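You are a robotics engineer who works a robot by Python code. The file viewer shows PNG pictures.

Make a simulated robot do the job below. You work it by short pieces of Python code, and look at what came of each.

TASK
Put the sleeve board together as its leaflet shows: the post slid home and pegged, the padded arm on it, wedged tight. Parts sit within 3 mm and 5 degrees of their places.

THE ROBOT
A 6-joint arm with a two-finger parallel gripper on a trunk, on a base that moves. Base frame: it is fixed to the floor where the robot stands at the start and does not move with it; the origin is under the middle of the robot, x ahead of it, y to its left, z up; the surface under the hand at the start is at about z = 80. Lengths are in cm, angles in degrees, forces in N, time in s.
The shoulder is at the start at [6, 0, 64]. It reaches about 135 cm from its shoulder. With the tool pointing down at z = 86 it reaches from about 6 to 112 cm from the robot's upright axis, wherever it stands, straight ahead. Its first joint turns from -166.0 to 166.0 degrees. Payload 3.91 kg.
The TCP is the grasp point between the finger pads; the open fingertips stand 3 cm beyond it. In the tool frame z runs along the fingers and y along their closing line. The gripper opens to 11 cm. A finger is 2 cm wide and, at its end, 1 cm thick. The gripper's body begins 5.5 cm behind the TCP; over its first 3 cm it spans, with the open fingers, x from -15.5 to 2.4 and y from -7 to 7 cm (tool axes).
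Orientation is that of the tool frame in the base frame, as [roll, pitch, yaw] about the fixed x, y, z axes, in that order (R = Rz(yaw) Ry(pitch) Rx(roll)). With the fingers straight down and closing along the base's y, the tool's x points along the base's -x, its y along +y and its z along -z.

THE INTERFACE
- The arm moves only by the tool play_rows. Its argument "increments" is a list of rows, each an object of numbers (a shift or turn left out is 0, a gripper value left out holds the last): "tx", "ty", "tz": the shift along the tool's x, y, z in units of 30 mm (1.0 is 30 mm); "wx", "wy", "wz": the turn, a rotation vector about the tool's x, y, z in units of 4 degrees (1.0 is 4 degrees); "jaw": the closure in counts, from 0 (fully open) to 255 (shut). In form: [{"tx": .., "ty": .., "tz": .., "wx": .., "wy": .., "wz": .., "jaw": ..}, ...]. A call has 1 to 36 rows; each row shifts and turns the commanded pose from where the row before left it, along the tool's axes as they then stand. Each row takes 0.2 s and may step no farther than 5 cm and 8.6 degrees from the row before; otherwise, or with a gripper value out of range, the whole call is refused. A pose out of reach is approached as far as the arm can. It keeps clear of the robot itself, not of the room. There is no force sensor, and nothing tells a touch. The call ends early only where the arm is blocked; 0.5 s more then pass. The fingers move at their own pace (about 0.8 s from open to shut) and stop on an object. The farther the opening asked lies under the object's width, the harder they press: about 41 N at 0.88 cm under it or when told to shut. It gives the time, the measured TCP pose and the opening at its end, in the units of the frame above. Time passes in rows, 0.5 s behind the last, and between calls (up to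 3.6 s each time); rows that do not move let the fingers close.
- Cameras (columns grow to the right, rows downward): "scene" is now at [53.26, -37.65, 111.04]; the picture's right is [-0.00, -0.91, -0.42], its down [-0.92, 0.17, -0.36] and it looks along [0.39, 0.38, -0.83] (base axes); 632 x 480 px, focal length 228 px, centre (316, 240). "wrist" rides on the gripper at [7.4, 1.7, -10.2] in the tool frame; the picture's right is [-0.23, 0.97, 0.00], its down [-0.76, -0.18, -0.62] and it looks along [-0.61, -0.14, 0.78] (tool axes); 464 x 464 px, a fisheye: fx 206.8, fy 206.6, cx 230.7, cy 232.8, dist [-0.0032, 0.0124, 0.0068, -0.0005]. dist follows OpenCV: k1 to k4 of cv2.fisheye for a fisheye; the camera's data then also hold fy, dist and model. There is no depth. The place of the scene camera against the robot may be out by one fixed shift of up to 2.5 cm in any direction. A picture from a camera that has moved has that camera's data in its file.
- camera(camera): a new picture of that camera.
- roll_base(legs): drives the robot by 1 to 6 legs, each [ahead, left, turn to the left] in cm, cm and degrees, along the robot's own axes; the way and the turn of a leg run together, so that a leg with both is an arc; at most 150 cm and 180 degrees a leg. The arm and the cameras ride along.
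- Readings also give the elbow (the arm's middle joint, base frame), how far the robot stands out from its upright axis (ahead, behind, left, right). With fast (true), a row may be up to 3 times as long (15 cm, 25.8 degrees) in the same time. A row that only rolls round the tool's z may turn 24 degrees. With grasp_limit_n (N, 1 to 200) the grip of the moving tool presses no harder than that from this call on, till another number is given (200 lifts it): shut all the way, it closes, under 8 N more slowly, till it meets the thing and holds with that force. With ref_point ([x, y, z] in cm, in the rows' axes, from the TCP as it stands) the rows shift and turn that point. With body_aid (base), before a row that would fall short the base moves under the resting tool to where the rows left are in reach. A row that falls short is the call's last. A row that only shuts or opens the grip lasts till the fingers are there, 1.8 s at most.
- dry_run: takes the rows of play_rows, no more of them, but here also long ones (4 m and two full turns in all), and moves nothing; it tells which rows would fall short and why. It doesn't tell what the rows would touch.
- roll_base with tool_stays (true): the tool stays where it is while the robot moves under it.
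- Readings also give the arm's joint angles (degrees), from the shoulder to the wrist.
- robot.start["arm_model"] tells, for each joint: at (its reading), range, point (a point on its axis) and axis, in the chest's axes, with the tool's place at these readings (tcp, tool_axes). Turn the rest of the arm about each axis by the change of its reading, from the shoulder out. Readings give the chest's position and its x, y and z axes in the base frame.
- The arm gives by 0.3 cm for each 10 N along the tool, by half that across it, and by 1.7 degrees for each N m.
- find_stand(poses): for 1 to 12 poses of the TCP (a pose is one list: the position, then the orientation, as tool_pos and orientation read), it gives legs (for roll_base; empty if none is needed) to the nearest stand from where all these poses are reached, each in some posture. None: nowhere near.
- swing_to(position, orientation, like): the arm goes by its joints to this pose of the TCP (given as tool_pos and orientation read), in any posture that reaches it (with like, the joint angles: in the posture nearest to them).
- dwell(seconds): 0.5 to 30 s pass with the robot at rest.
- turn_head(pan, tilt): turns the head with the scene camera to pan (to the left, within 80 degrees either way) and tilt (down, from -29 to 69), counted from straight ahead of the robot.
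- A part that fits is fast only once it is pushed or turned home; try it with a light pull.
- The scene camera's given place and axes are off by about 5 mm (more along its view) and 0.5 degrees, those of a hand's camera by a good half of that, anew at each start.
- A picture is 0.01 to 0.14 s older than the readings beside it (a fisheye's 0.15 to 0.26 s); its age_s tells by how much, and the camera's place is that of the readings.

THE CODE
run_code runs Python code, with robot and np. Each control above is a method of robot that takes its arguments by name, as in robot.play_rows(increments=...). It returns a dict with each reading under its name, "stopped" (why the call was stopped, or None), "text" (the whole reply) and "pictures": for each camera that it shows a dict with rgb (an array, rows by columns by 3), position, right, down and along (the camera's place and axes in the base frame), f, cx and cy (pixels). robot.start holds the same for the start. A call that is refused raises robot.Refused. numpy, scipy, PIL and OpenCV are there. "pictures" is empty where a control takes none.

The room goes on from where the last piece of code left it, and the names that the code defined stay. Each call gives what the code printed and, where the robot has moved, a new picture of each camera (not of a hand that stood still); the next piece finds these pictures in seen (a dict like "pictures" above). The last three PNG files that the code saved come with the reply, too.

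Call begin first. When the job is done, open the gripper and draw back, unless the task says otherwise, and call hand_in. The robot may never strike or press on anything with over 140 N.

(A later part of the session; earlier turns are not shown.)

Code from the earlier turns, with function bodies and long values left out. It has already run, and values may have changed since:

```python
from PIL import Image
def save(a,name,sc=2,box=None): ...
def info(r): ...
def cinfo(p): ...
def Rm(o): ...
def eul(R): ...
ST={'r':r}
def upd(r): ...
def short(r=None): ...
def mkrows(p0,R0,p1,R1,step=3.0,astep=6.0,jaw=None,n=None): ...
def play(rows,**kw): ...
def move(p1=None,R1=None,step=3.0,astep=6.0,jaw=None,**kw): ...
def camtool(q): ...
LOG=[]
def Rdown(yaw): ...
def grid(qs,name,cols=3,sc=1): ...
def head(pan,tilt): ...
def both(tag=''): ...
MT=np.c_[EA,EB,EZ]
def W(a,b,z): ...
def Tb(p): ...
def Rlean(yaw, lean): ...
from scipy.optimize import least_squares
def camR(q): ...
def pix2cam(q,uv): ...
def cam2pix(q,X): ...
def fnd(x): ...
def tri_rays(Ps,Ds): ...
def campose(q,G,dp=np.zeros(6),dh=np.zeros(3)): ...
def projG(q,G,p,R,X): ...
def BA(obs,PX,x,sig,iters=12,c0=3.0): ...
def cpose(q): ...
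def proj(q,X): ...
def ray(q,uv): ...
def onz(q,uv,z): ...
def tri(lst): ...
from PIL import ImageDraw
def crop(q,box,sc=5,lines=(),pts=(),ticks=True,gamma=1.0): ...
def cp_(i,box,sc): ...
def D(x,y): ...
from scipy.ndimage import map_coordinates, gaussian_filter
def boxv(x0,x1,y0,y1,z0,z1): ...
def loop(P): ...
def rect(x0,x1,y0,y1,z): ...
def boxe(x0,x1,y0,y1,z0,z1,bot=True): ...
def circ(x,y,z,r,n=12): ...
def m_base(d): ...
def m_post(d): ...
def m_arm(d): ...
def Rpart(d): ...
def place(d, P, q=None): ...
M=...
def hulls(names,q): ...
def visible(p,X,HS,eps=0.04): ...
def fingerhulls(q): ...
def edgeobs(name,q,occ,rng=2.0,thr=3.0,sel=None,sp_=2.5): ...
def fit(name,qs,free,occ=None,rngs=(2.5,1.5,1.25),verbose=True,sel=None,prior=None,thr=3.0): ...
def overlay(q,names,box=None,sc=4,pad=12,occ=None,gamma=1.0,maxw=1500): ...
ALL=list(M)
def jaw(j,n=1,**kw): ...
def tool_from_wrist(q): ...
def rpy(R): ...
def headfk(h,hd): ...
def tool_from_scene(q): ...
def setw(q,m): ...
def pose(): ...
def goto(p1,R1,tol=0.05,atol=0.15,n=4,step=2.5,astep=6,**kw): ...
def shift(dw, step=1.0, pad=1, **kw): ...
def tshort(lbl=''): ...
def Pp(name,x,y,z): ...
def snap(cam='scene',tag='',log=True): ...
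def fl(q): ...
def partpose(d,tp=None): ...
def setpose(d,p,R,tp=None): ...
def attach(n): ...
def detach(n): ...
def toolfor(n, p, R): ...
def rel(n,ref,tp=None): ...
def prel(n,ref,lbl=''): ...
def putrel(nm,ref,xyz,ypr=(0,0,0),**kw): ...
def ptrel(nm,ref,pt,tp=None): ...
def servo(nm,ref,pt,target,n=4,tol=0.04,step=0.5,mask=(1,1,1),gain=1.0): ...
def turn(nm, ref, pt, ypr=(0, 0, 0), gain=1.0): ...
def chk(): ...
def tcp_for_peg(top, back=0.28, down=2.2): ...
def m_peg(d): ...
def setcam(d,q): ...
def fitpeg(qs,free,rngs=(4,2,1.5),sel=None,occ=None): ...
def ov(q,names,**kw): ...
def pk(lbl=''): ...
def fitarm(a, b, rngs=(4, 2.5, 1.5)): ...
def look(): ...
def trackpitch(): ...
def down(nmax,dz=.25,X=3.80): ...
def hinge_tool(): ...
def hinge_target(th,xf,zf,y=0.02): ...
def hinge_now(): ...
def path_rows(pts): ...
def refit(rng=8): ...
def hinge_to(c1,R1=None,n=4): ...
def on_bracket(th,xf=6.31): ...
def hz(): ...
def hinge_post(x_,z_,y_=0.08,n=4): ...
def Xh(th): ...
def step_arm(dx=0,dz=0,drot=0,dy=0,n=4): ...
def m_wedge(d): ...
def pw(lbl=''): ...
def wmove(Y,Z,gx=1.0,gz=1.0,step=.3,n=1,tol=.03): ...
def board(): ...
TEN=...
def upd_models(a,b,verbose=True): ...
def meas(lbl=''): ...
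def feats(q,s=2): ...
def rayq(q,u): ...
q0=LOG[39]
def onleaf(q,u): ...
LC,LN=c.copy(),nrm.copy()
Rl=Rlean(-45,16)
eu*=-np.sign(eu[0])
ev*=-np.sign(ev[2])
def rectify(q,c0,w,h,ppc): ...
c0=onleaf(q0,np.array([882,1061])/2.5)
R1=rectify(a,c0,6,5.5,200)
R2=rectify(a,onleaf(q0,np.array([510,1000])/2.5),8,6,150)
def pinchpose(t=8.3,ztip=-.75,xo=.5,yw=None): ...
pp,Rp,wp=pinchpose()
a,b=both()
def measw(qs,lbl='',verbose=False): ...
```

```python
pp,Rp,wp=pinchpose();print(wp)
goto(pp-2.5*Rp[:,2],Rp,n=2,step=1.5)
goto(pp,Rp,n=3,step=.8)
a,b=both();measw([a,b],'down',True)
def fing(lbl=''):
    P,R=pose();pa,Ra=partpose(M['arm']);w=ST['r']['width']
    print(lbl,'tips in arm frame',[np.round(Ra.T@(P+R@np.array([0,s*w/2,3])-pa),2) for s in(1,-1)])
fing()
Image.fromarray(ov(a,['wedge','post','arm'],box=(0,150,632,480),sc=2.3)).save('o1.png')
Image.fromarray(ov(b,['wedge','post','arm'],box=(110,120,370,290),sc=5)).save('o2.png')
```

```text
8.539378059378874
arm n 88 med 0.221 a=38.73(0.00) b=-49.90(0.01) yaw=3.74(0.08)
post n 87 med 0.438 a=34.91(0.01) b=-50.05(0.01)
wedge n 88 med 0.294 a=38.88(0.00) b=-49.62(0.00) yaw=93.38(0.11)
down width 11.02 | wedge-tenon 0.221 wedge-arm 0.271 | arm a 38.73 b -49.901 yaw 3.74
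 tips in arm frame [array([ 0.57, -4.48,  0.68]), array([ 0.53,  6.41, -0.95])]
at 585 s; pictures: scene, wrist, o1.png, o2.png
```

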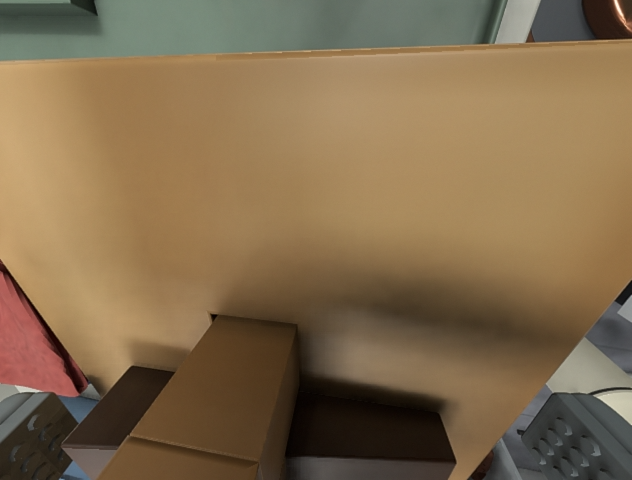

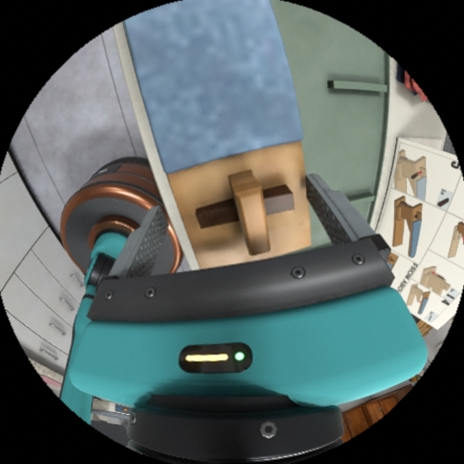

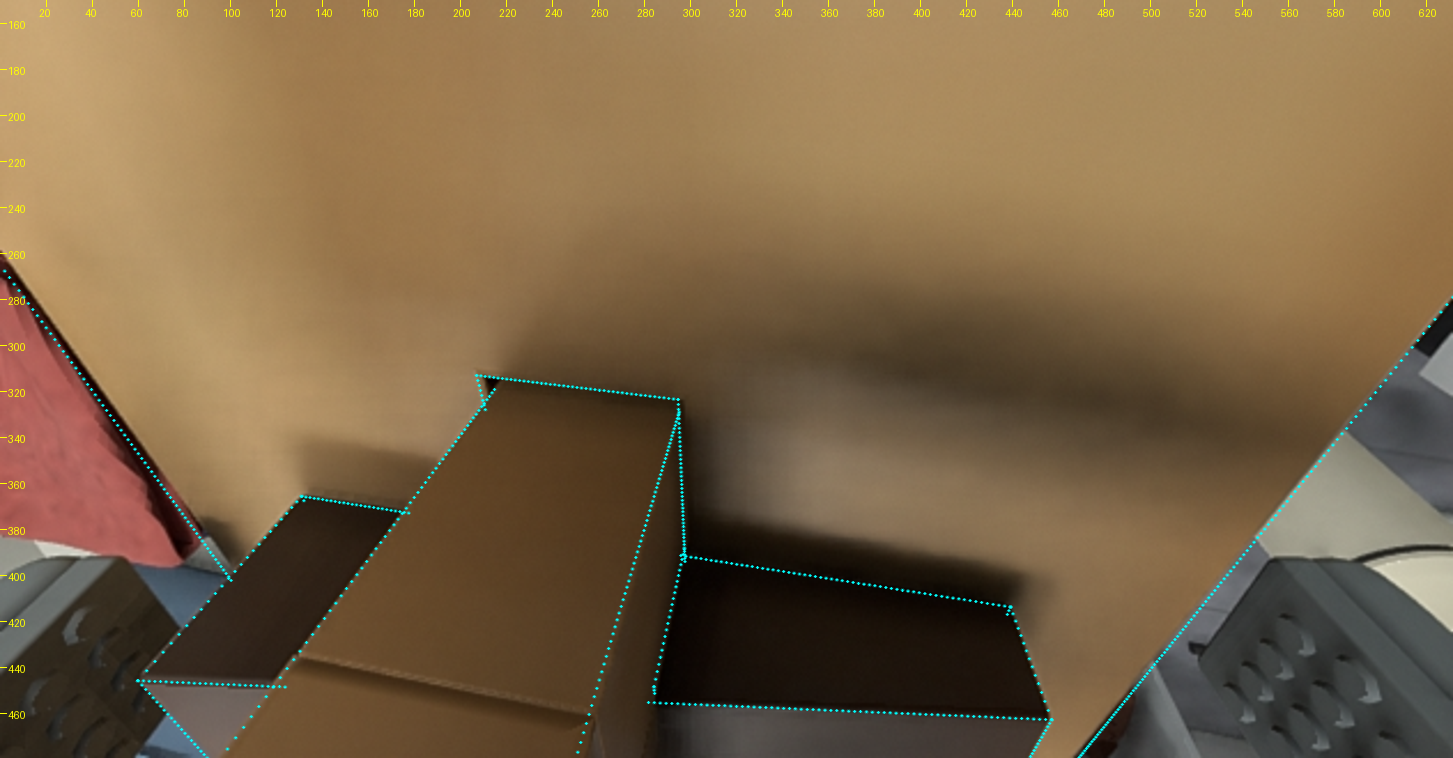

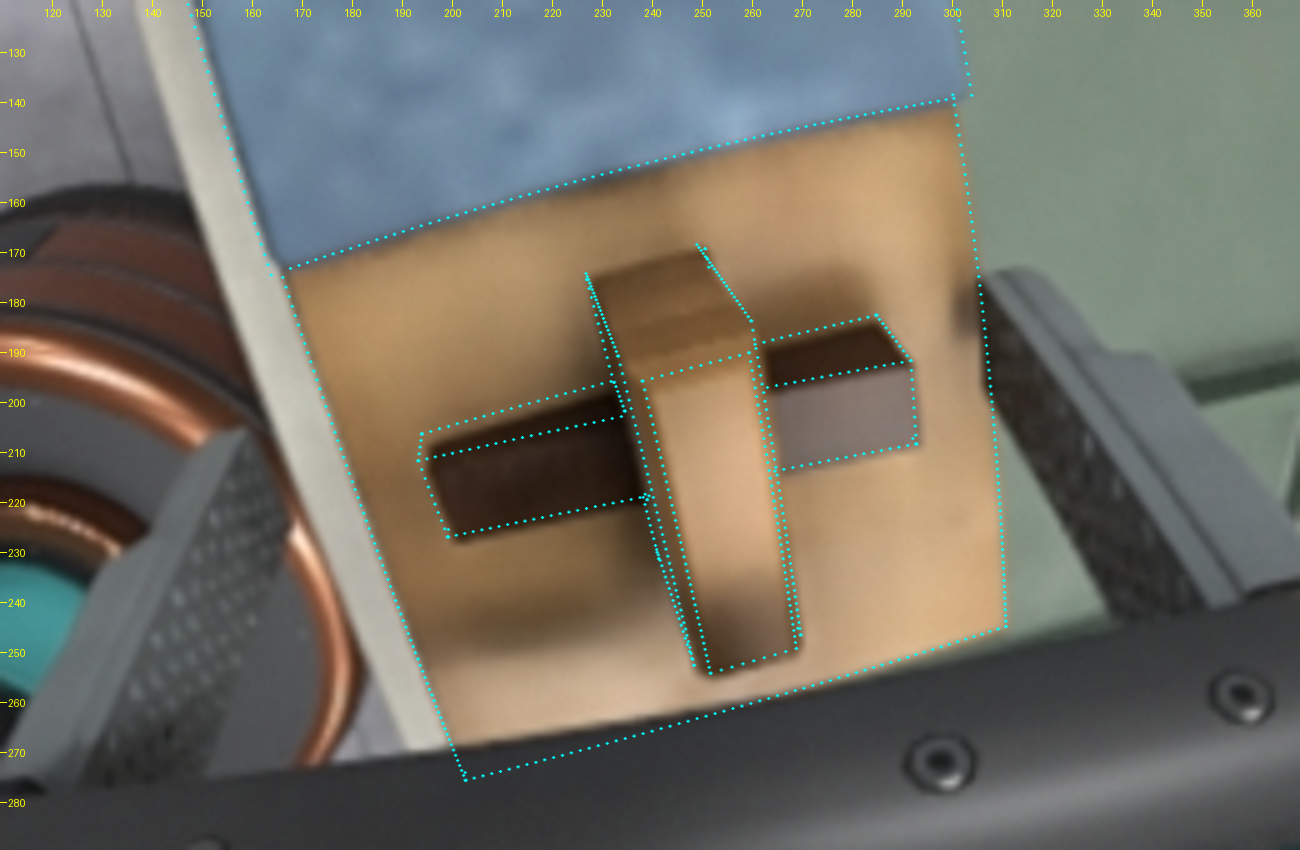

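```python
PA,RA=partpose(M['arm'])
def edge_x(q,p0,p1,rng=7,n=14):
    im=gaussian_filter(np.asarray(q['rgb'],float),(.6,.6,0));out=[]
    for t in np.linspace(0,1,n):
        u=np.array(p0)*(1-t)+np.array(p1)*t;s=np.arange(-rng,rng+.01,.125)
        pr=np.stack([map_coordinates(im[...,c],[np.full_like(s,u[1]),u[0]+s],order=1) for c in range(3)],-1)
        g=np.linalg.norm(pr[8:]-pr[:-8],axis=1);sg=s[4:-4];k=g.argmax();w=np.clip(g-.6*g[k],0,None)*(abs(sg-sg[k])<1.6)
        out.append((u[0]+(w*sg).sum()/w.sum(),u[1]))
    return np.array(out)
def ycoord(q,U,ax,val):
    o=[]
    for u in U:
        p,d=rayq(q,u);p=RA.T@(p-PA);d=RA.T@d;o.append(p+d*(val-p[ax])/d[ax])
    return np.array(o)
def track(q,lbl='',rng=11):
    w=np.median(ycoord(q,edge_x(q,(442,423),(454,455),rng),0,-.57)[:,1])
    t=np.median(ycoord(q,edge_x(q,(203,335),(184,361),rng),0,-2.42)[:,1])
    e=ycoord(q,edge_x(q,(610,307),(560,367),rng),2,0);e=np.median(e[:,1]+.0645*e[:,0])
    if not TK: TK.append((w,t,e))
    w0,t0,e0=TK[0]
    print(lbl,'width',ST['r']['width'],'| wedge %.3f tenon %.3f arm %.3f | wedge-tenon change %.3f  wedge-arm change %.3f'%(w-w0,t-t0,e-e0,w-w0-t+t0,w-w0-e+e0))
    return w-w0-t+t0
TK=[];track(a,'ref')
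J=lambda w:float(255*(1-w/11))
jaw(J(9.0),4,grasp_limit_n=6);a,b=both();track(a,'9.0');fing()
Image.fromarray(crop(a,(0,280,632,480),sc=2.4,gamma=.7)).save('o1.png')
Image.fromarray(crop(b,(130,140,350,280),sc=6,gamma=.7)).save('o2.png')
```

```text
ref width 11.02 | wedge 0.000 tenon 0.000 arm 0.000 | wedge-tenon change 0.000  wedge-arm change 0.000
9.0 width 9.29 | wedge -0.021 tenon -0.041 arm -0.044 | wedge-tenon change 0.020  wedge-arm change 0.023
 tips in arm frame [array([ 0.53, -3.68,  0.54]), array([ 0.51,  5.51, -0.79])]
at 588 s; pictures: scene, wrist, o1.png, o2.png
```

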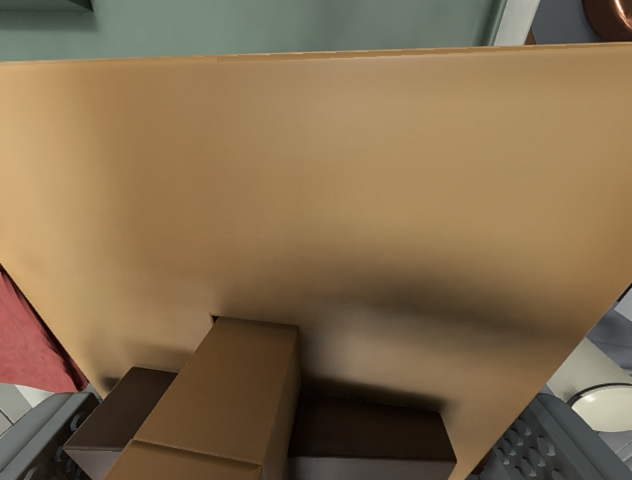

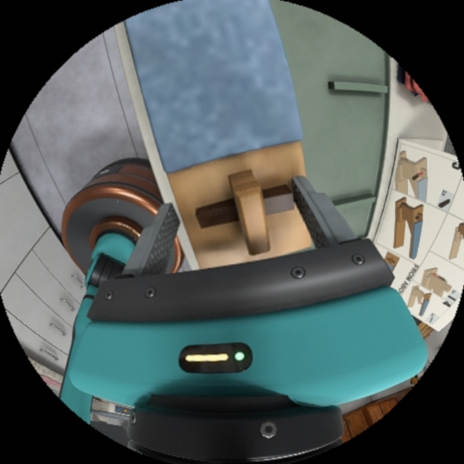

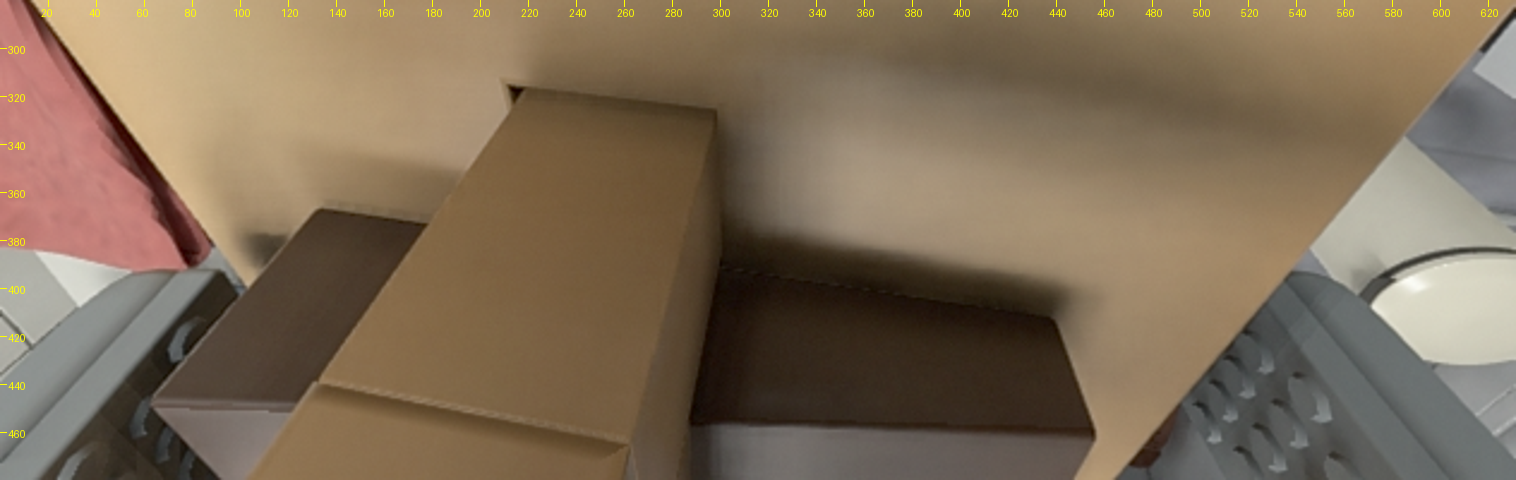

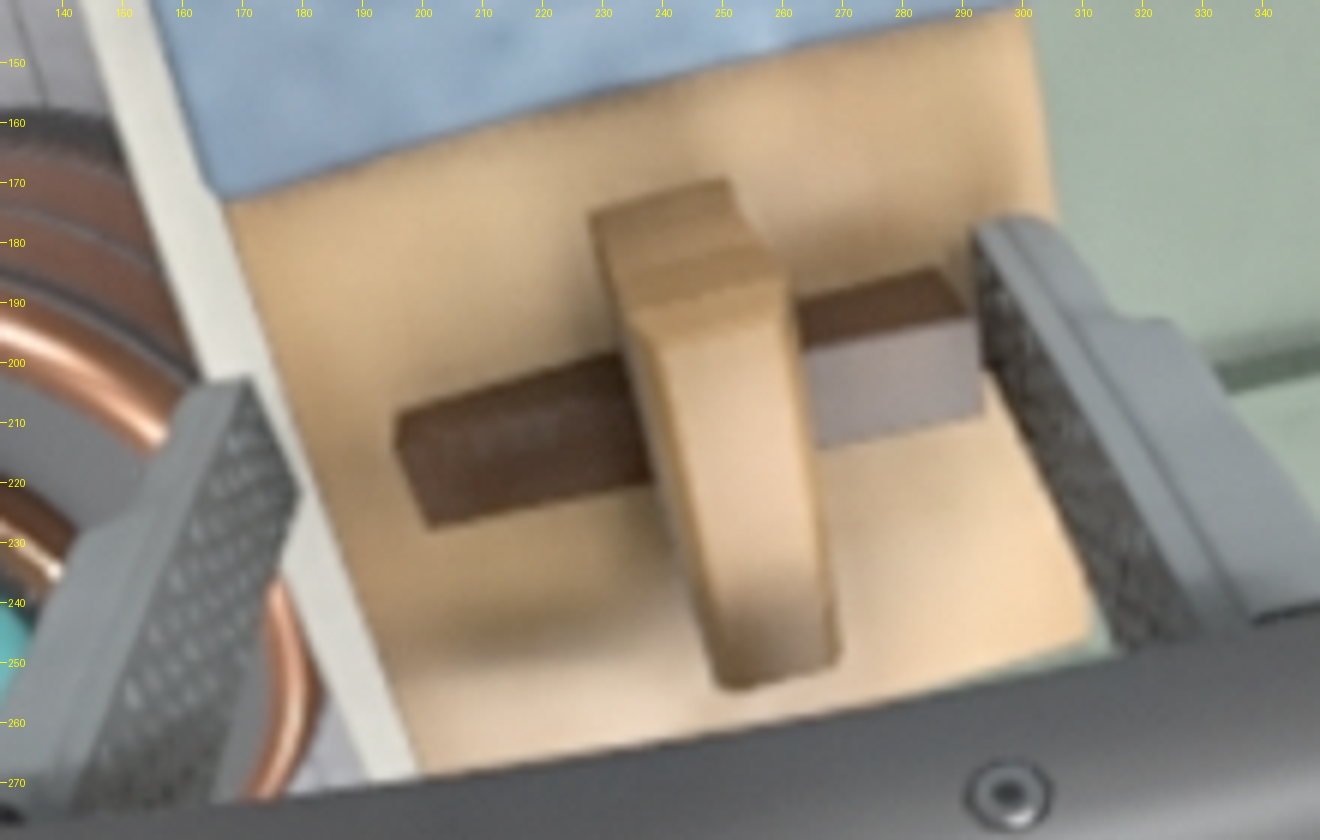

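```python
qref=a
def trk(lbl=''):
    a,b=both();q=dict(qref);q['rgb']=a['rgb'];d=track(q,lbl);return a,b,d
TK=[];a,b,d=trk('ref');fing()
for w in(8.7,8.55):
    jaw(J(w),5);a,b,d=trk('cmd %.2f'%w);fing()
Image.fromarray(crop(a,(0,280,632,480),sc=2.4,gamma=.7)).save('o1.png')
Image.fromarray(crop(b,(130,140,350,280),sc=6,gamma=.7)).save('o2.png')
```

```text
ref width 8.99 | wedge 0.000 tenon 0.000 arm 0.000 | wedge-tenon change 0.000  wedge-arm change 0.000
 tips in arm frame [array([ 0.57, -3.55,  0.48]), array([ 0.55,  5.35, -0.8 ])]
cmd 8.70 width 8.69 | wedge -0.072 tenon -0.036 arm 0.035 | wedge-tenon change -0.035  wedge-arm change -0.107
 tips in arm frame [array([ 0.54, -3.34,  0.44]), array([ 0.51,  5.25, -0.85])]
cmd 8.55 width 8.74 | wedge -0.053 tenon -0.028 arm 0.032 | wedge-tenon change -0.025  wedge-arm change -0.085
 tips in arm frame [array([ 0.54, -3.38,  0.43]), array([ 0.51,  5.27, -0.84])]
at 593 s; pictures: scene, wrist, o1.png, o2.png
```

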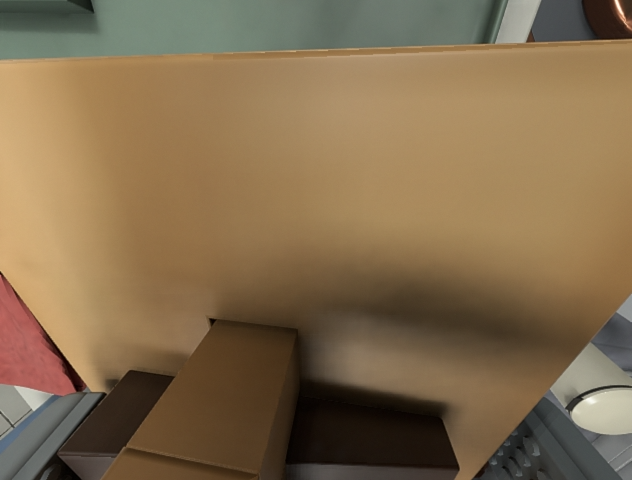

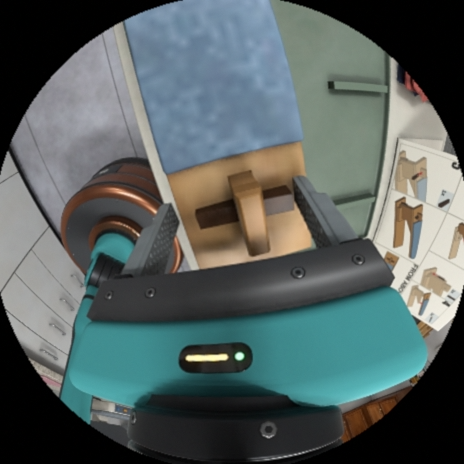

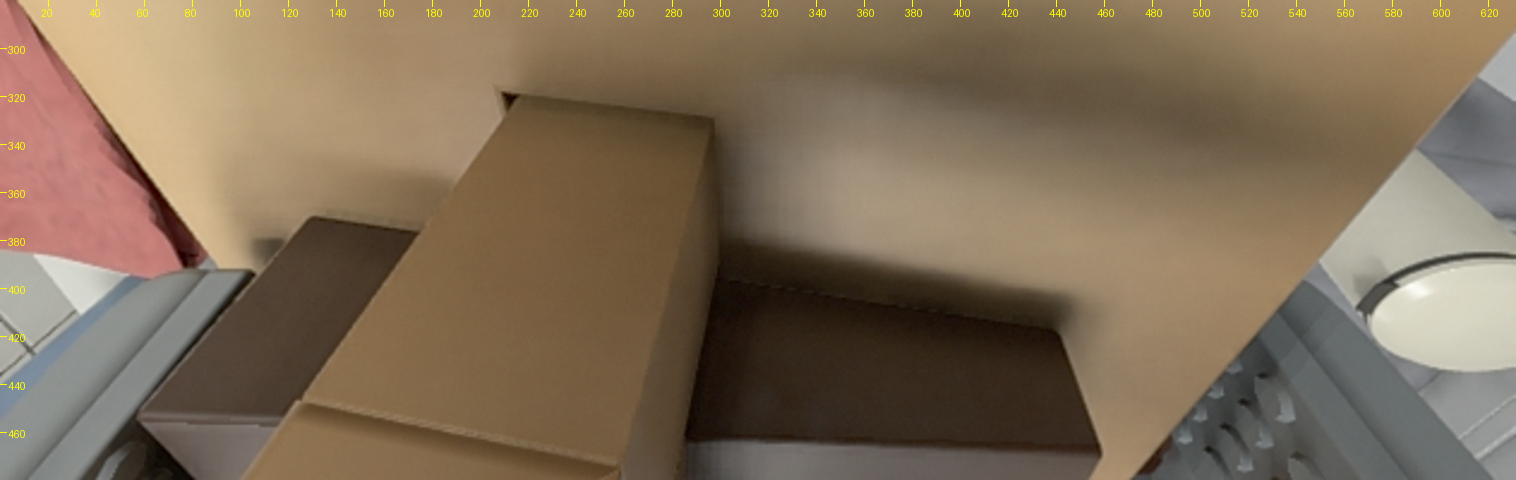

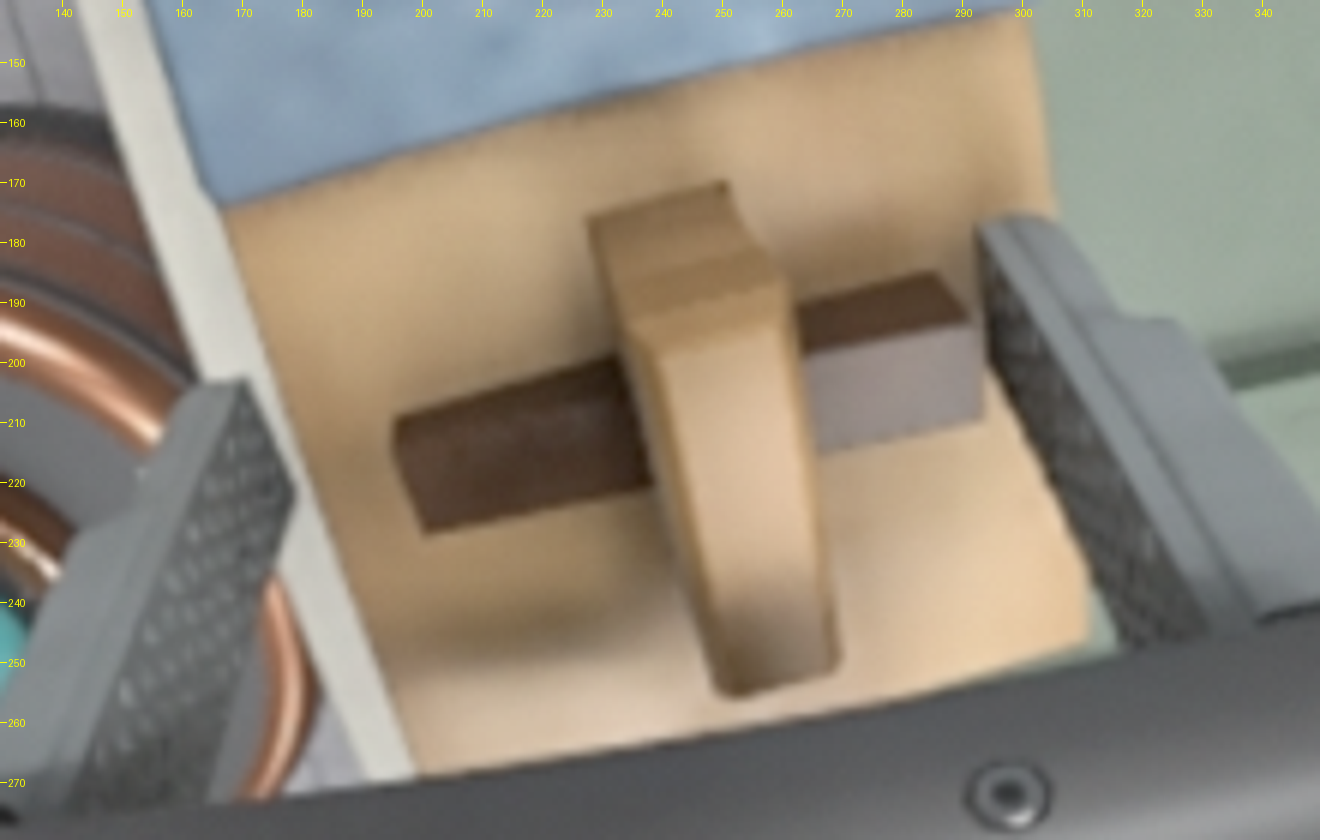

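```python
def edge_n(q,p0,p1,rng=9,n=16):
    im=gaussian_filter(np.asarray(q['rgb'],float),(.6,.6,0));out=[];p0=np.array(p0,float);p1=np.array(p1,float)
    tg=(p1-p0)/np.linalg.norm(p1-p0);nr=np.array([-tg[1],tg[0]])
    for t in np.linspace(0,1,n):
        u=p0*(1-t)+p1*t;s=np.arange(-rng,rng+.01,.125);S=u+s[:,None]*nr
        pr=np.stack([map_coordinates(im[...,c],[S[:,1],S[:,0]],order=1,mode='nearest') for c in range(3)],-1)
        g=np.linalg.norm(pr[8:]-pr[:-8],axis=1);sg=s[4:-4];k=g.argmax();w=np.clip(g-.6*g[k],0,None)*(abs(sg-sg[k])<1.6)
        out.append(u+nr*(w*sg).sum()/w.sum())
    return np.array(out)
def track2(q,lbl='',show=False):
    cp,cR=cpose(q);cp=RA.T@(cp-PA);cR=RA.T@cR
    P=lambda X,dc=0:(lambda v:np.array([q['cx']+q['f']*v[0]/v[2],q['cy']+q['f']*v[1]/v[2]]))(cR.T@(np.array(X,float)-cp-dc))
    def bp(U,ax,val,dc):
        D=np.c_[(U[:,0]-q['cx'])/q['f'],(U[:,1]-q['cy'])/q['f'],np.ones(len(U))]@cR.T;c=cp+dc
        return c+D*((val-c[ax])/D[:,ax])[:,None]
    hw=lambda x:5.469-.0645*(x+6.46)
    UL=edge_n(q,P((-2.8,-hw(-2.8),0)),P((-.3,-hw(-.3),0)));UR=edge_n(q,P((-2.6,hw(-2.6),0)),P((-1.2,hw(-1.2),0)));UB=edge_n(q,P((-6.46,-4.5,0)),P((-6.46,-2.8,0)))
    def f(dc):
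        L=bp(UL,2,0,dc);R=bp(UR,2,0,dc);B=bp(UB,2,0,dc)
        return [np.median(L[:,1]+hw(L[:,0])),np.median(R[:,1]-hw(R[:,0])),np.median(B[:,0]+6.46)]
    dc=least_squares(f,np.zeros(3),diff_step=None,x_scale=1).x
    xs=-.57;xt=-2.40
    U1=edge_n(q,P((xs,-3.22,.1),dc),P((xs,-3.2,.45),dc),14);U2=edge_n(q,P((xs,3.77,.15),dc),P((xs,3.79,.6),dc),14)
    U3=edge_n(q,P((xt,-.72,.25),dc),P((xt,-.72,.7),dc),6);U4=edge_n(q,P((xt,.87,.3),dc),P((xt,.87,1.0),dc),6)
    U5=edge_n(q,P((xs,-3.1,0),dc),P((xs,-2.4,0),dc),7);xs=np.median(bp(U5,2,0,dc)[:,0])
    U6=edge_n(q,P((xt,-.5,0),dc),P((xt,.6,0),dc),7);xt=np.median(bp(U6,2,0,dc)[:,0])
    y1,y2=[np.median(bp(U,0,xs,dc)[:,1]) for U in(U1,U2)];y3,y4=[np.median(bp(U,0,xt,dc)[:,1]) for U in(U3,U4)]
    print(lbl,'w',q['w'],'dc',np.round(dc,2),'xs %.2f xt %.2f | wedge %.3f %.3f (L %.2f) tenon %.3f %.3f | wedge-arm %.3f  wedge-tenon %.3f'%(xs,xt,y1,y2,y2-y1,y3,y4,(y1+y2)/2,(y1+y2-y3-y4)/2))
    if show:
        im=Image.fromarray(np.asarray(q['rgb']).astype(np.uint8)).resize((632*2,480*2),Image.BICUBIC);d=ImageDraw.Draw(im)
        for U in(UL,UR,UB,U1,U2,U3,U4,U5,U6):
            for u in U: x,y=(u+.5)*2-.5;d.ellipse([x-1,y-1,x+1,y+1],fill=(0,255,255))
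        im.save('t.png')
    return (y1+y2-y3-y4)/2
for q in [x for x in LOG[-10:] if x['cam']=='scene']: track2(q,'',True)
```

```text
w 11.02 dc [ 0.01 -0.03  0.04] xs -0.49 xt -2.48 | wedge -3.306 3.769 (L 7.07) tenon -0.681 0.868 | wedge-arm 0.232  wedge-tenon 0.138
 w 9.29 dc [ 0.02 -0.01  0.05] xs -0.49 xt -2.48 | wedge -3.311 3.765 (L 7.08) tenon -0.686 0.861 | wedge-arm 0.227  wedge-tenon 0.140
 w 8.99 dc [ 0.01 -0.02  0.05] xs -0.49 xt -2.48 | wedge -3.313 3.773 (L 7.09) tenon -0.684 0.866 | wedge-arm 0.230  wedge-tenon 0.139
 w 8.69 dc [ 0.01 -0.03  0.05] xs -0.47 xt -2.47 | wedge -3.310 3.780 (L 7.09) tenon -0.685 0.865 | wedge-arm 0.235  wedge-tenon 0.145
 w 8.74 dc [ 0.02 -0.03  0.04] xs -0.47 xt -2.47 | wedge -3.311 3.779 (L 7.09) tenon -0.687 0.867 | wedge-arm 0.234  wedge-tenon 0.144
at 593 s; pictures: t.png
```

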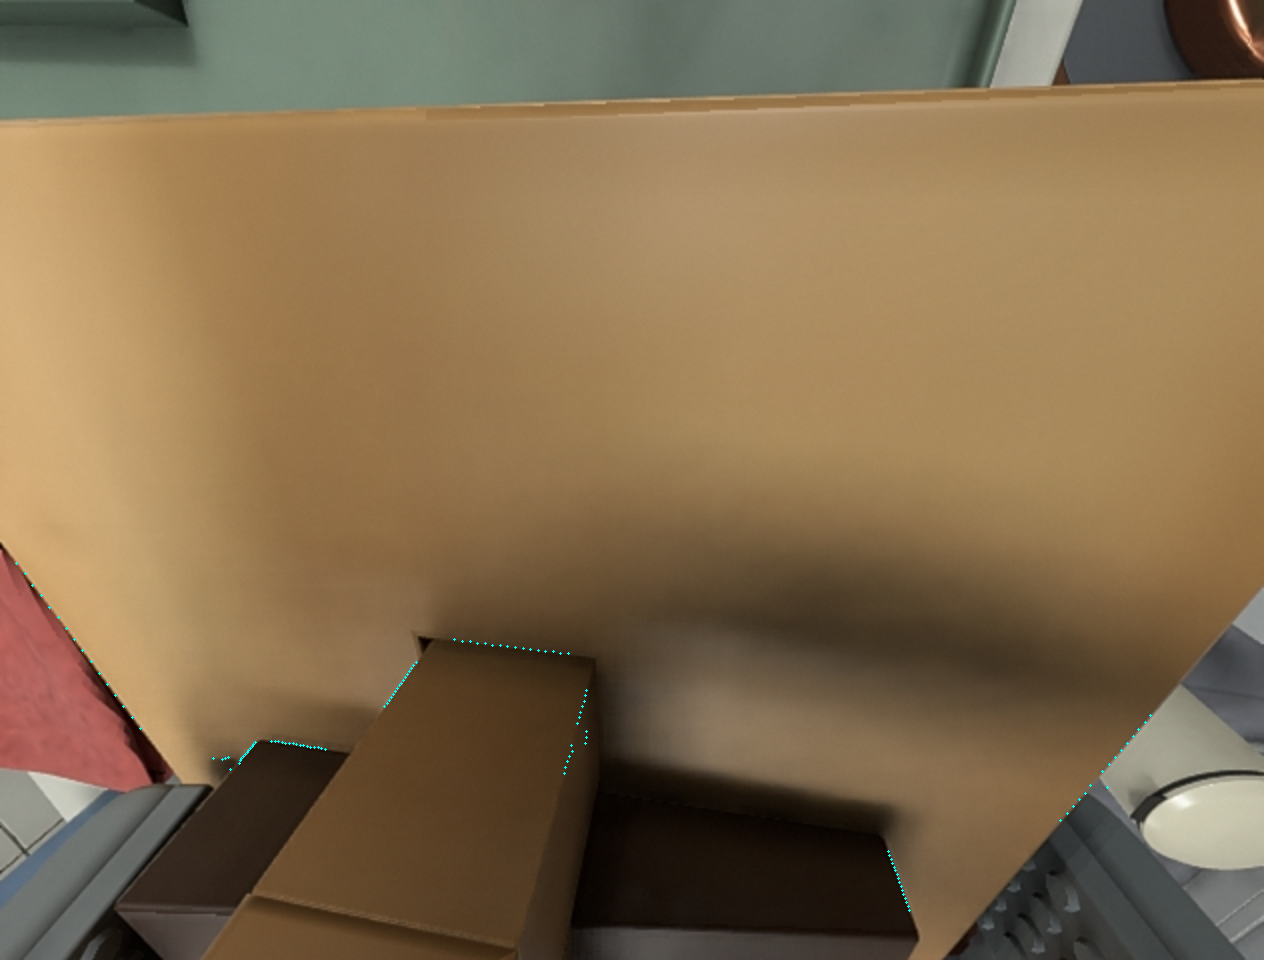

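```python
def sq(w,lim=None,n=9):
    kw={} if lim is None else dict(grasp_limit_n=lim)
    jaw(J(w),n,**kw);a,b=both();d=track2(a,'cmd %.2f'%w,True);return a,b,d
a,b=both();track2(a,'settled');fing()
a,b,d=sq(8.45);fing()
a,b,d=sq(8.38);fing()
Image.fromarray(crop(b,(130,140,350,280),sc=6,gamma=.7)).save('o2.png')
```

```text
settled w 8.74 dc [ 0.02 -0.03  0.04] xs -0.47 xt -2.47 | wedge -3.310 3.780 (L 7.09) tenon -0.685 0.865 | wedge-arm 0.235  wedge-tenon 0.146
 tips in arm frame [array([ 0.54, -3.37,  0.43]), array([ 0.5 ,  5.28, -0.83])]
cmd 8.45 w 8.45 dc [ 0.   -0.    0.04] xs -0.48 xt -2.48 | wedge -3.219 3.863 (L 7.08) tenon -0.680 0.866 | wedge-arm 0.322  wedge-tenon 0.229
 tips in arm frame [array([ 0.55, -3.25,  0.44]), array([ 0.52,  5.11, -0.76])]
cmd 8.38 w 8.45 dc [-0.   -0.    0.04] xs -0.47 xt -2.48 | wedge -3.216 3.867 (L 7.08) tenon -0.679 0.868 | wedge-arm 0.326  wedge-tenon 0.231
 tips in arm frame [array([ 0.57, -3.25,  0.44]), array([ 0.54,  5.11, -0.76])]
at 599 s; pictures: scene, wrist, t.png, o2.png
```

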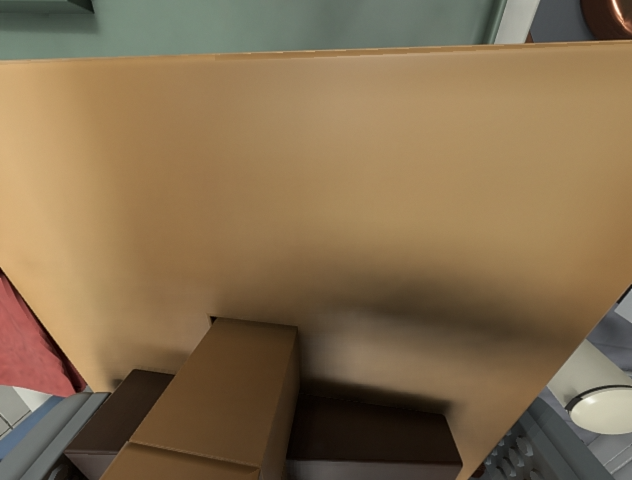

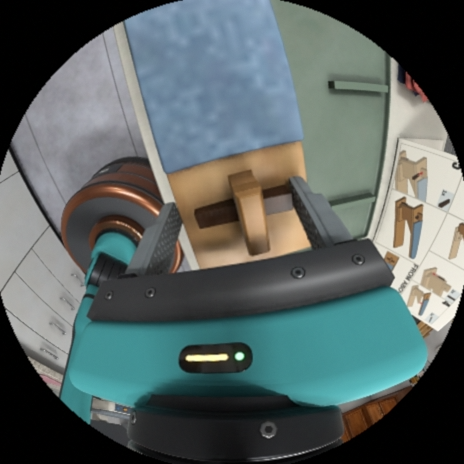

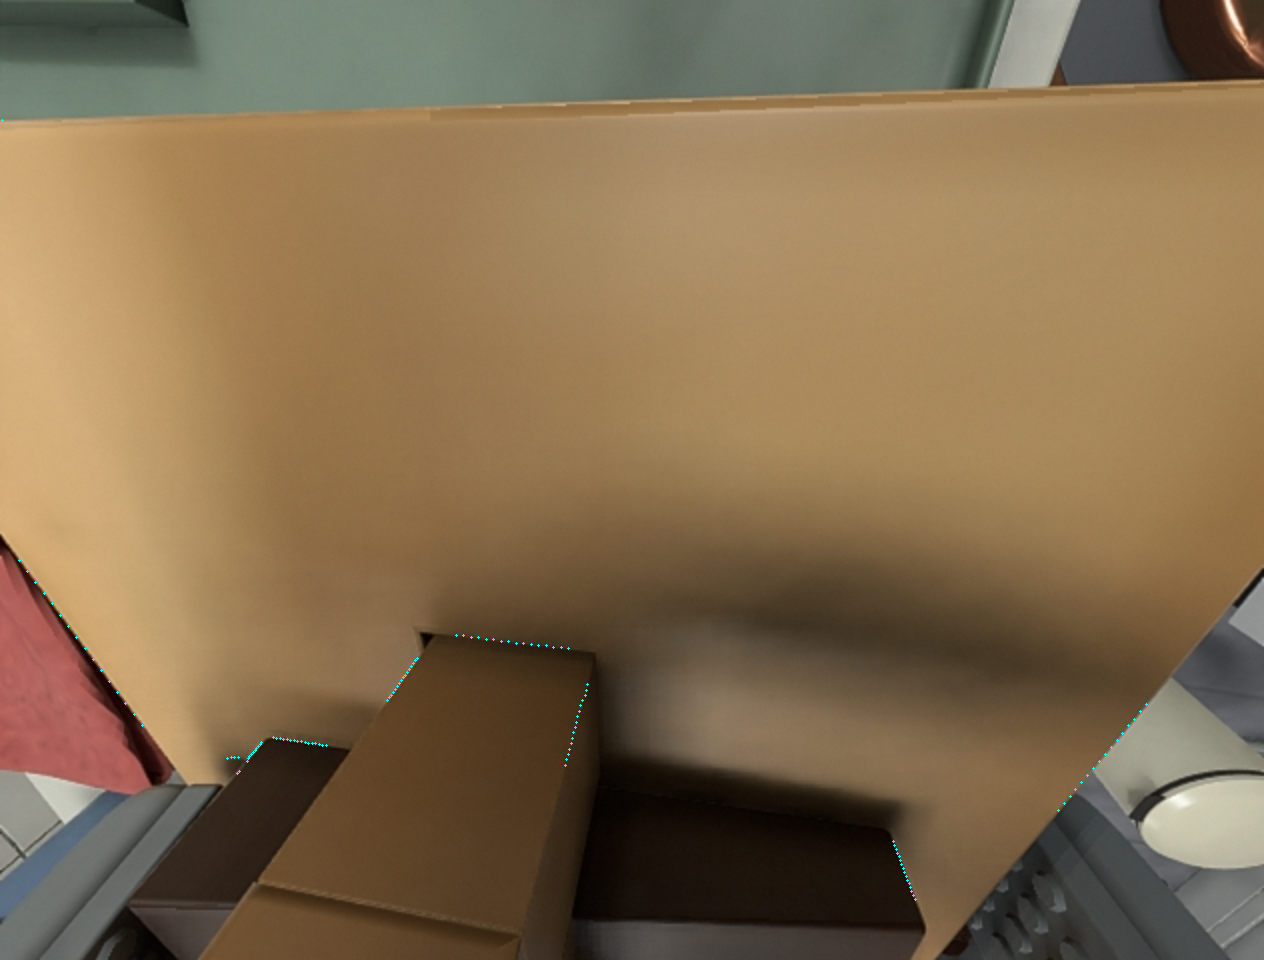

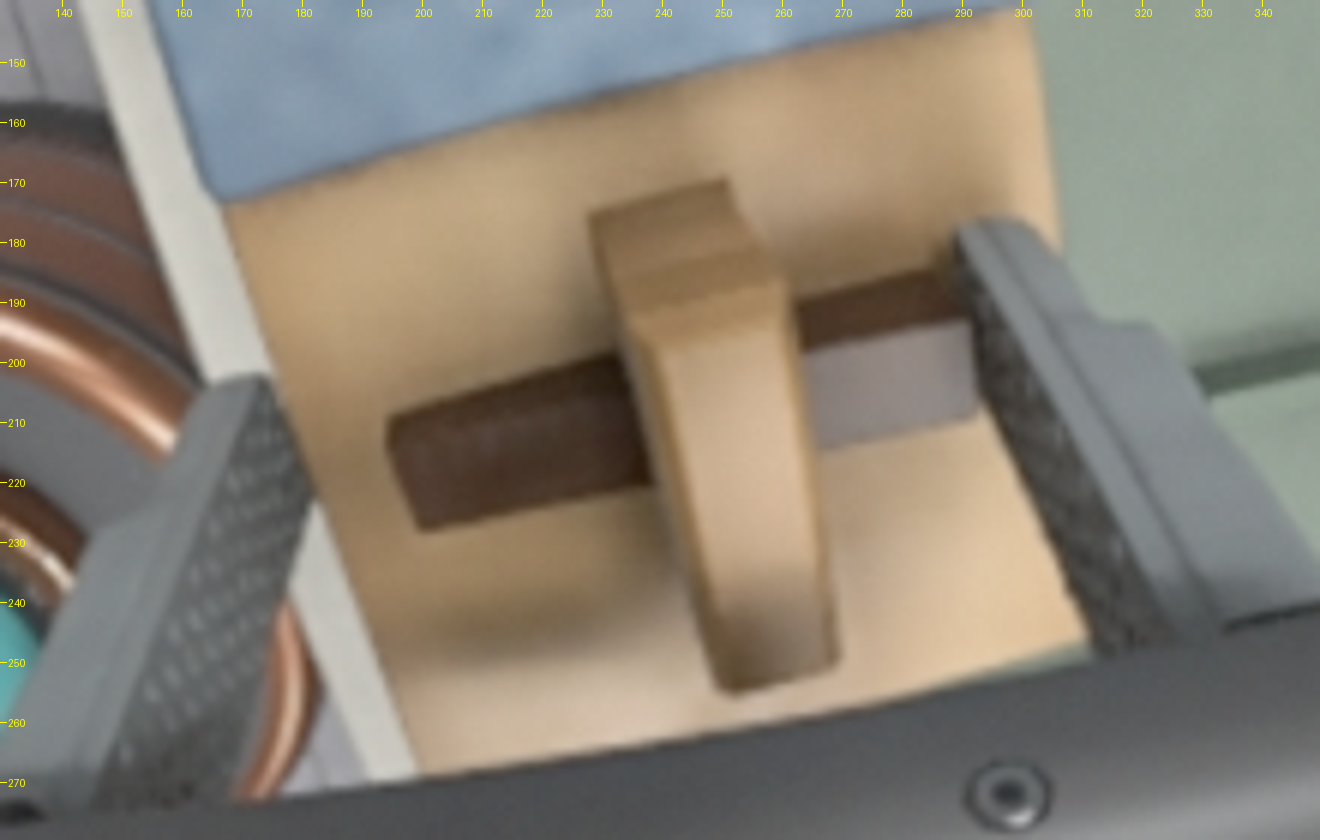

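```python
a,b,d=sq(8.13);fing()
upd(robot.dwell(seconds=2));a,b=both();track2(a,'after 2s')
```

```text
cmd 8.13 w 8.39 dc [0.02 0.   0.04] xs -0.49 xt -2.47 | wedge -3.151 3.920 (L 7.07) tenon -0.679 0.867 | wedge-arm 0.385  wedge-tenon 0.291
 tips in arm frame [array([ 0.53, -3.18,  0.43]), array([ 0.51,  5.12, -0.76])]
after 2s w 8.35 dc [0.02 0.   0.05] xs -0.50 xt -2.48 | wedge -3.125 3.935 (L 7.06) tenon -0.680 0.869 | wedge-arm 0.405  wedge-tenon 0.310
at 604 s; pictures: scene, wrist, t.png
```

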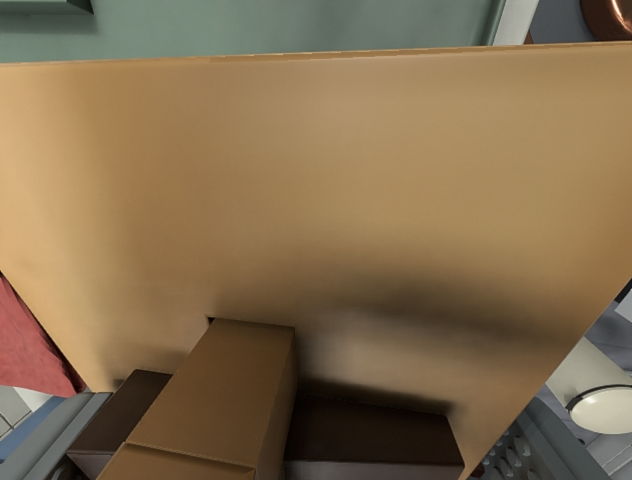

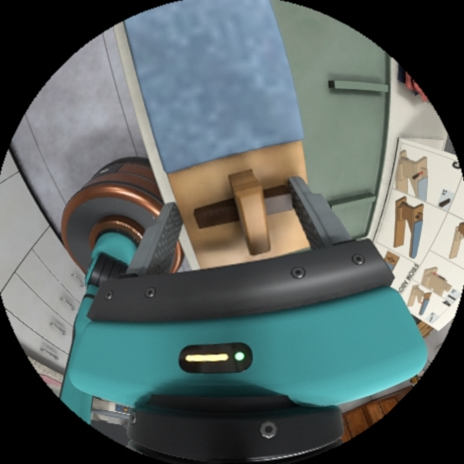

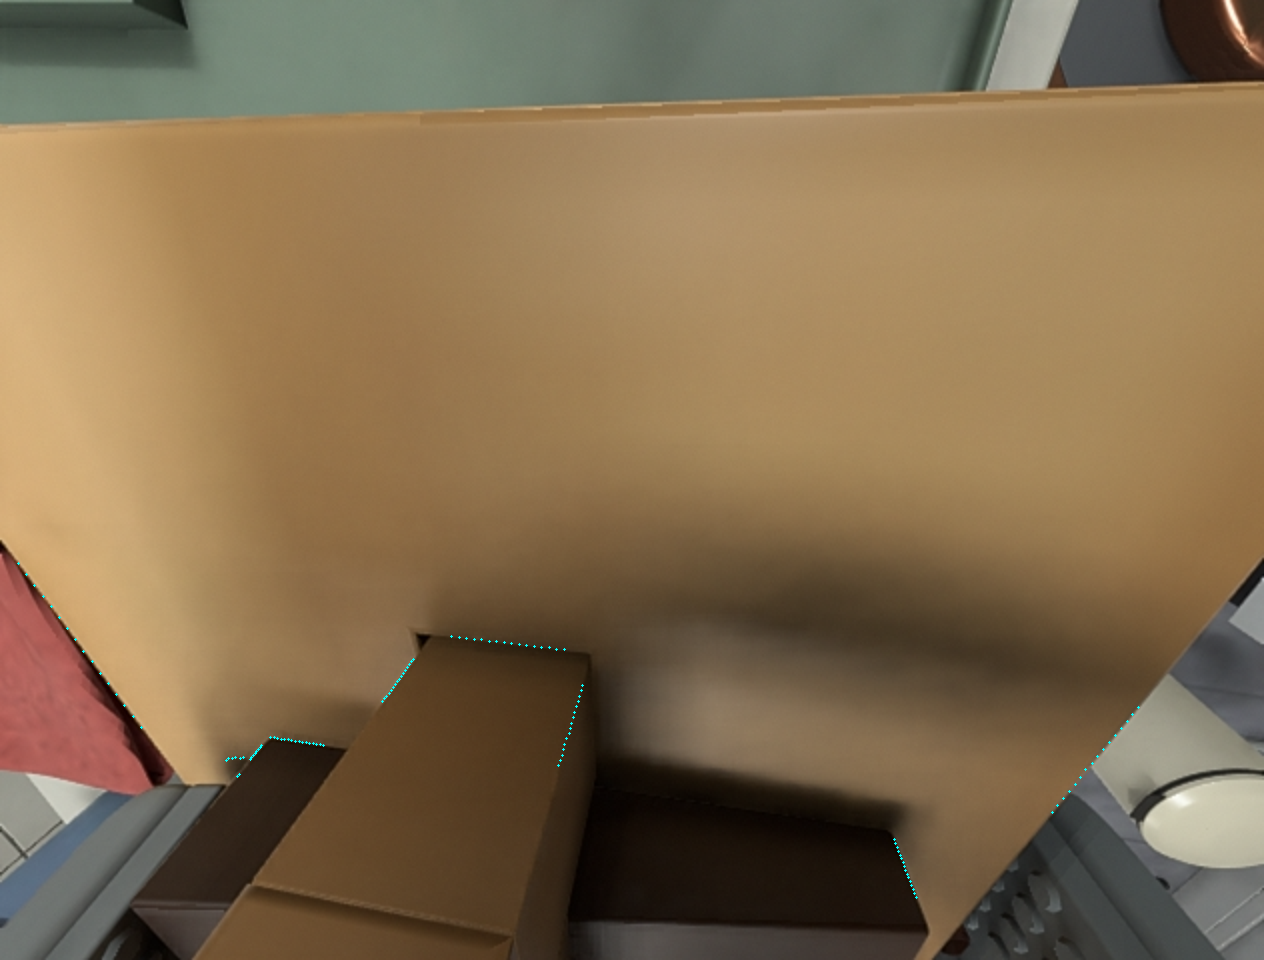

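```python
jaw(J(9.4),5);a,b=both();track2(a,'open')
for k in range(3):
    upd(robot.dwell(seconds=10));a=snap();track2(a,'+%d s'%(10*k+10))
```

```text
open w 9.34 dc [0.02 0.01 0.04] xs -0.50 xt -2.48 | wedge -3.119 3.938 (L 7.06) tenon -0.679 0.867 | wedge-arm 0.409  wedge-tenon 0.315
+10 s w 9.34 dc [0.02 0.01 0.04] xs -0.50 xt -2.48 | wedge -3.117 3.937 (L 7.05) tenon -0.678 0.867 | wedge-arm 0.410  wedge-tenon 0.316
+20 s w 9.34 dc [0.02 0.01 0.04] xs -0.50 xt -2.48 | wedge -3.117 3.937 (L 7.05) tenon -0.678 0.867 | wedge-arm 0.410  wedge-tenon 0.316
+30 s w 9.34 dc [0.02 0.01 0.04] xs -0.50 xt -2.48 | wedge -3.120 3.938 (L 7.06) tenon -0.679 0.867 | wedge-arm 0.409  wedge-tenon 0.315
at 635 s; pictures: scene, wrist
```

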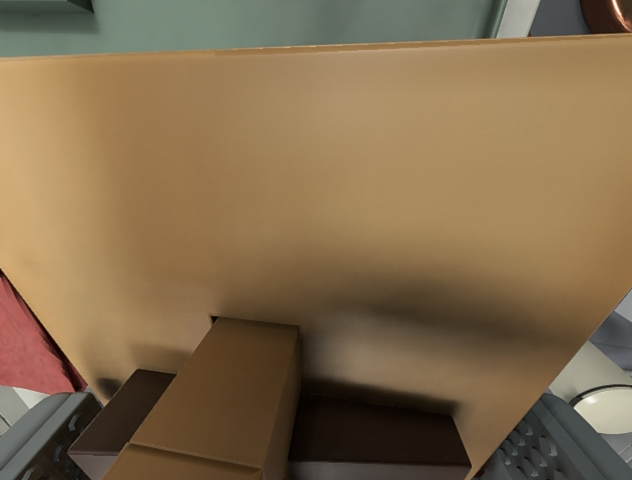

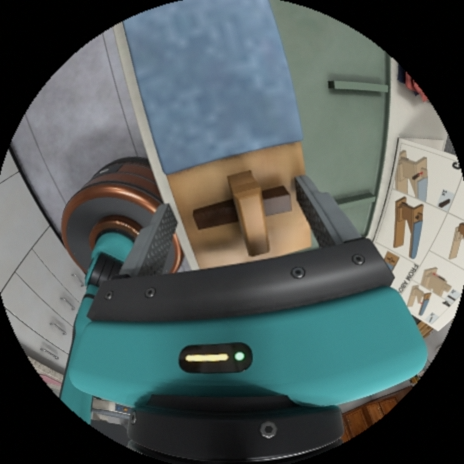

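```python
jaw(0,3,grasp_limit_n=200)
P,R=pose();goto(P-7*R[:,2],R,n=1,step=1.5)
head(0,0)
def topview(H=9.0,yawoff=180):
    pa,Ra=partpose(M['arm']);Rt=Rdown(45+M['arm']['yaw']-yawoff);tgt=pa+Ra@np.array([0,.06,H])
    goto(tgt-Rt@np.array([-11,0,-1.2]),Rt,n=2,step=2.5,tol=.1)
    for _ in range(2):
        q=snap();er=tgt-cpose(q)[0]
        if np.linalg.norm(er)<.12:break
        shift(er,step=1,pad=2)
    return both()
a,b=topview();print(np.round(Tb(cpose(a)[0]),2))
fit('arm',[a],['a','b','yaw'],ALL)
Image.fromarray(crop(a,(170,120,470,360),sc=5)).save('o1.png')
```

```text
[ 38.76 -49.85 104.71]
arm n 45 med 0.277 a=38.78(0.01) b=-49.94(0.01) yaw=3.62(0.09)
at 643 s; pictures: scene, wrist, o1.png
```

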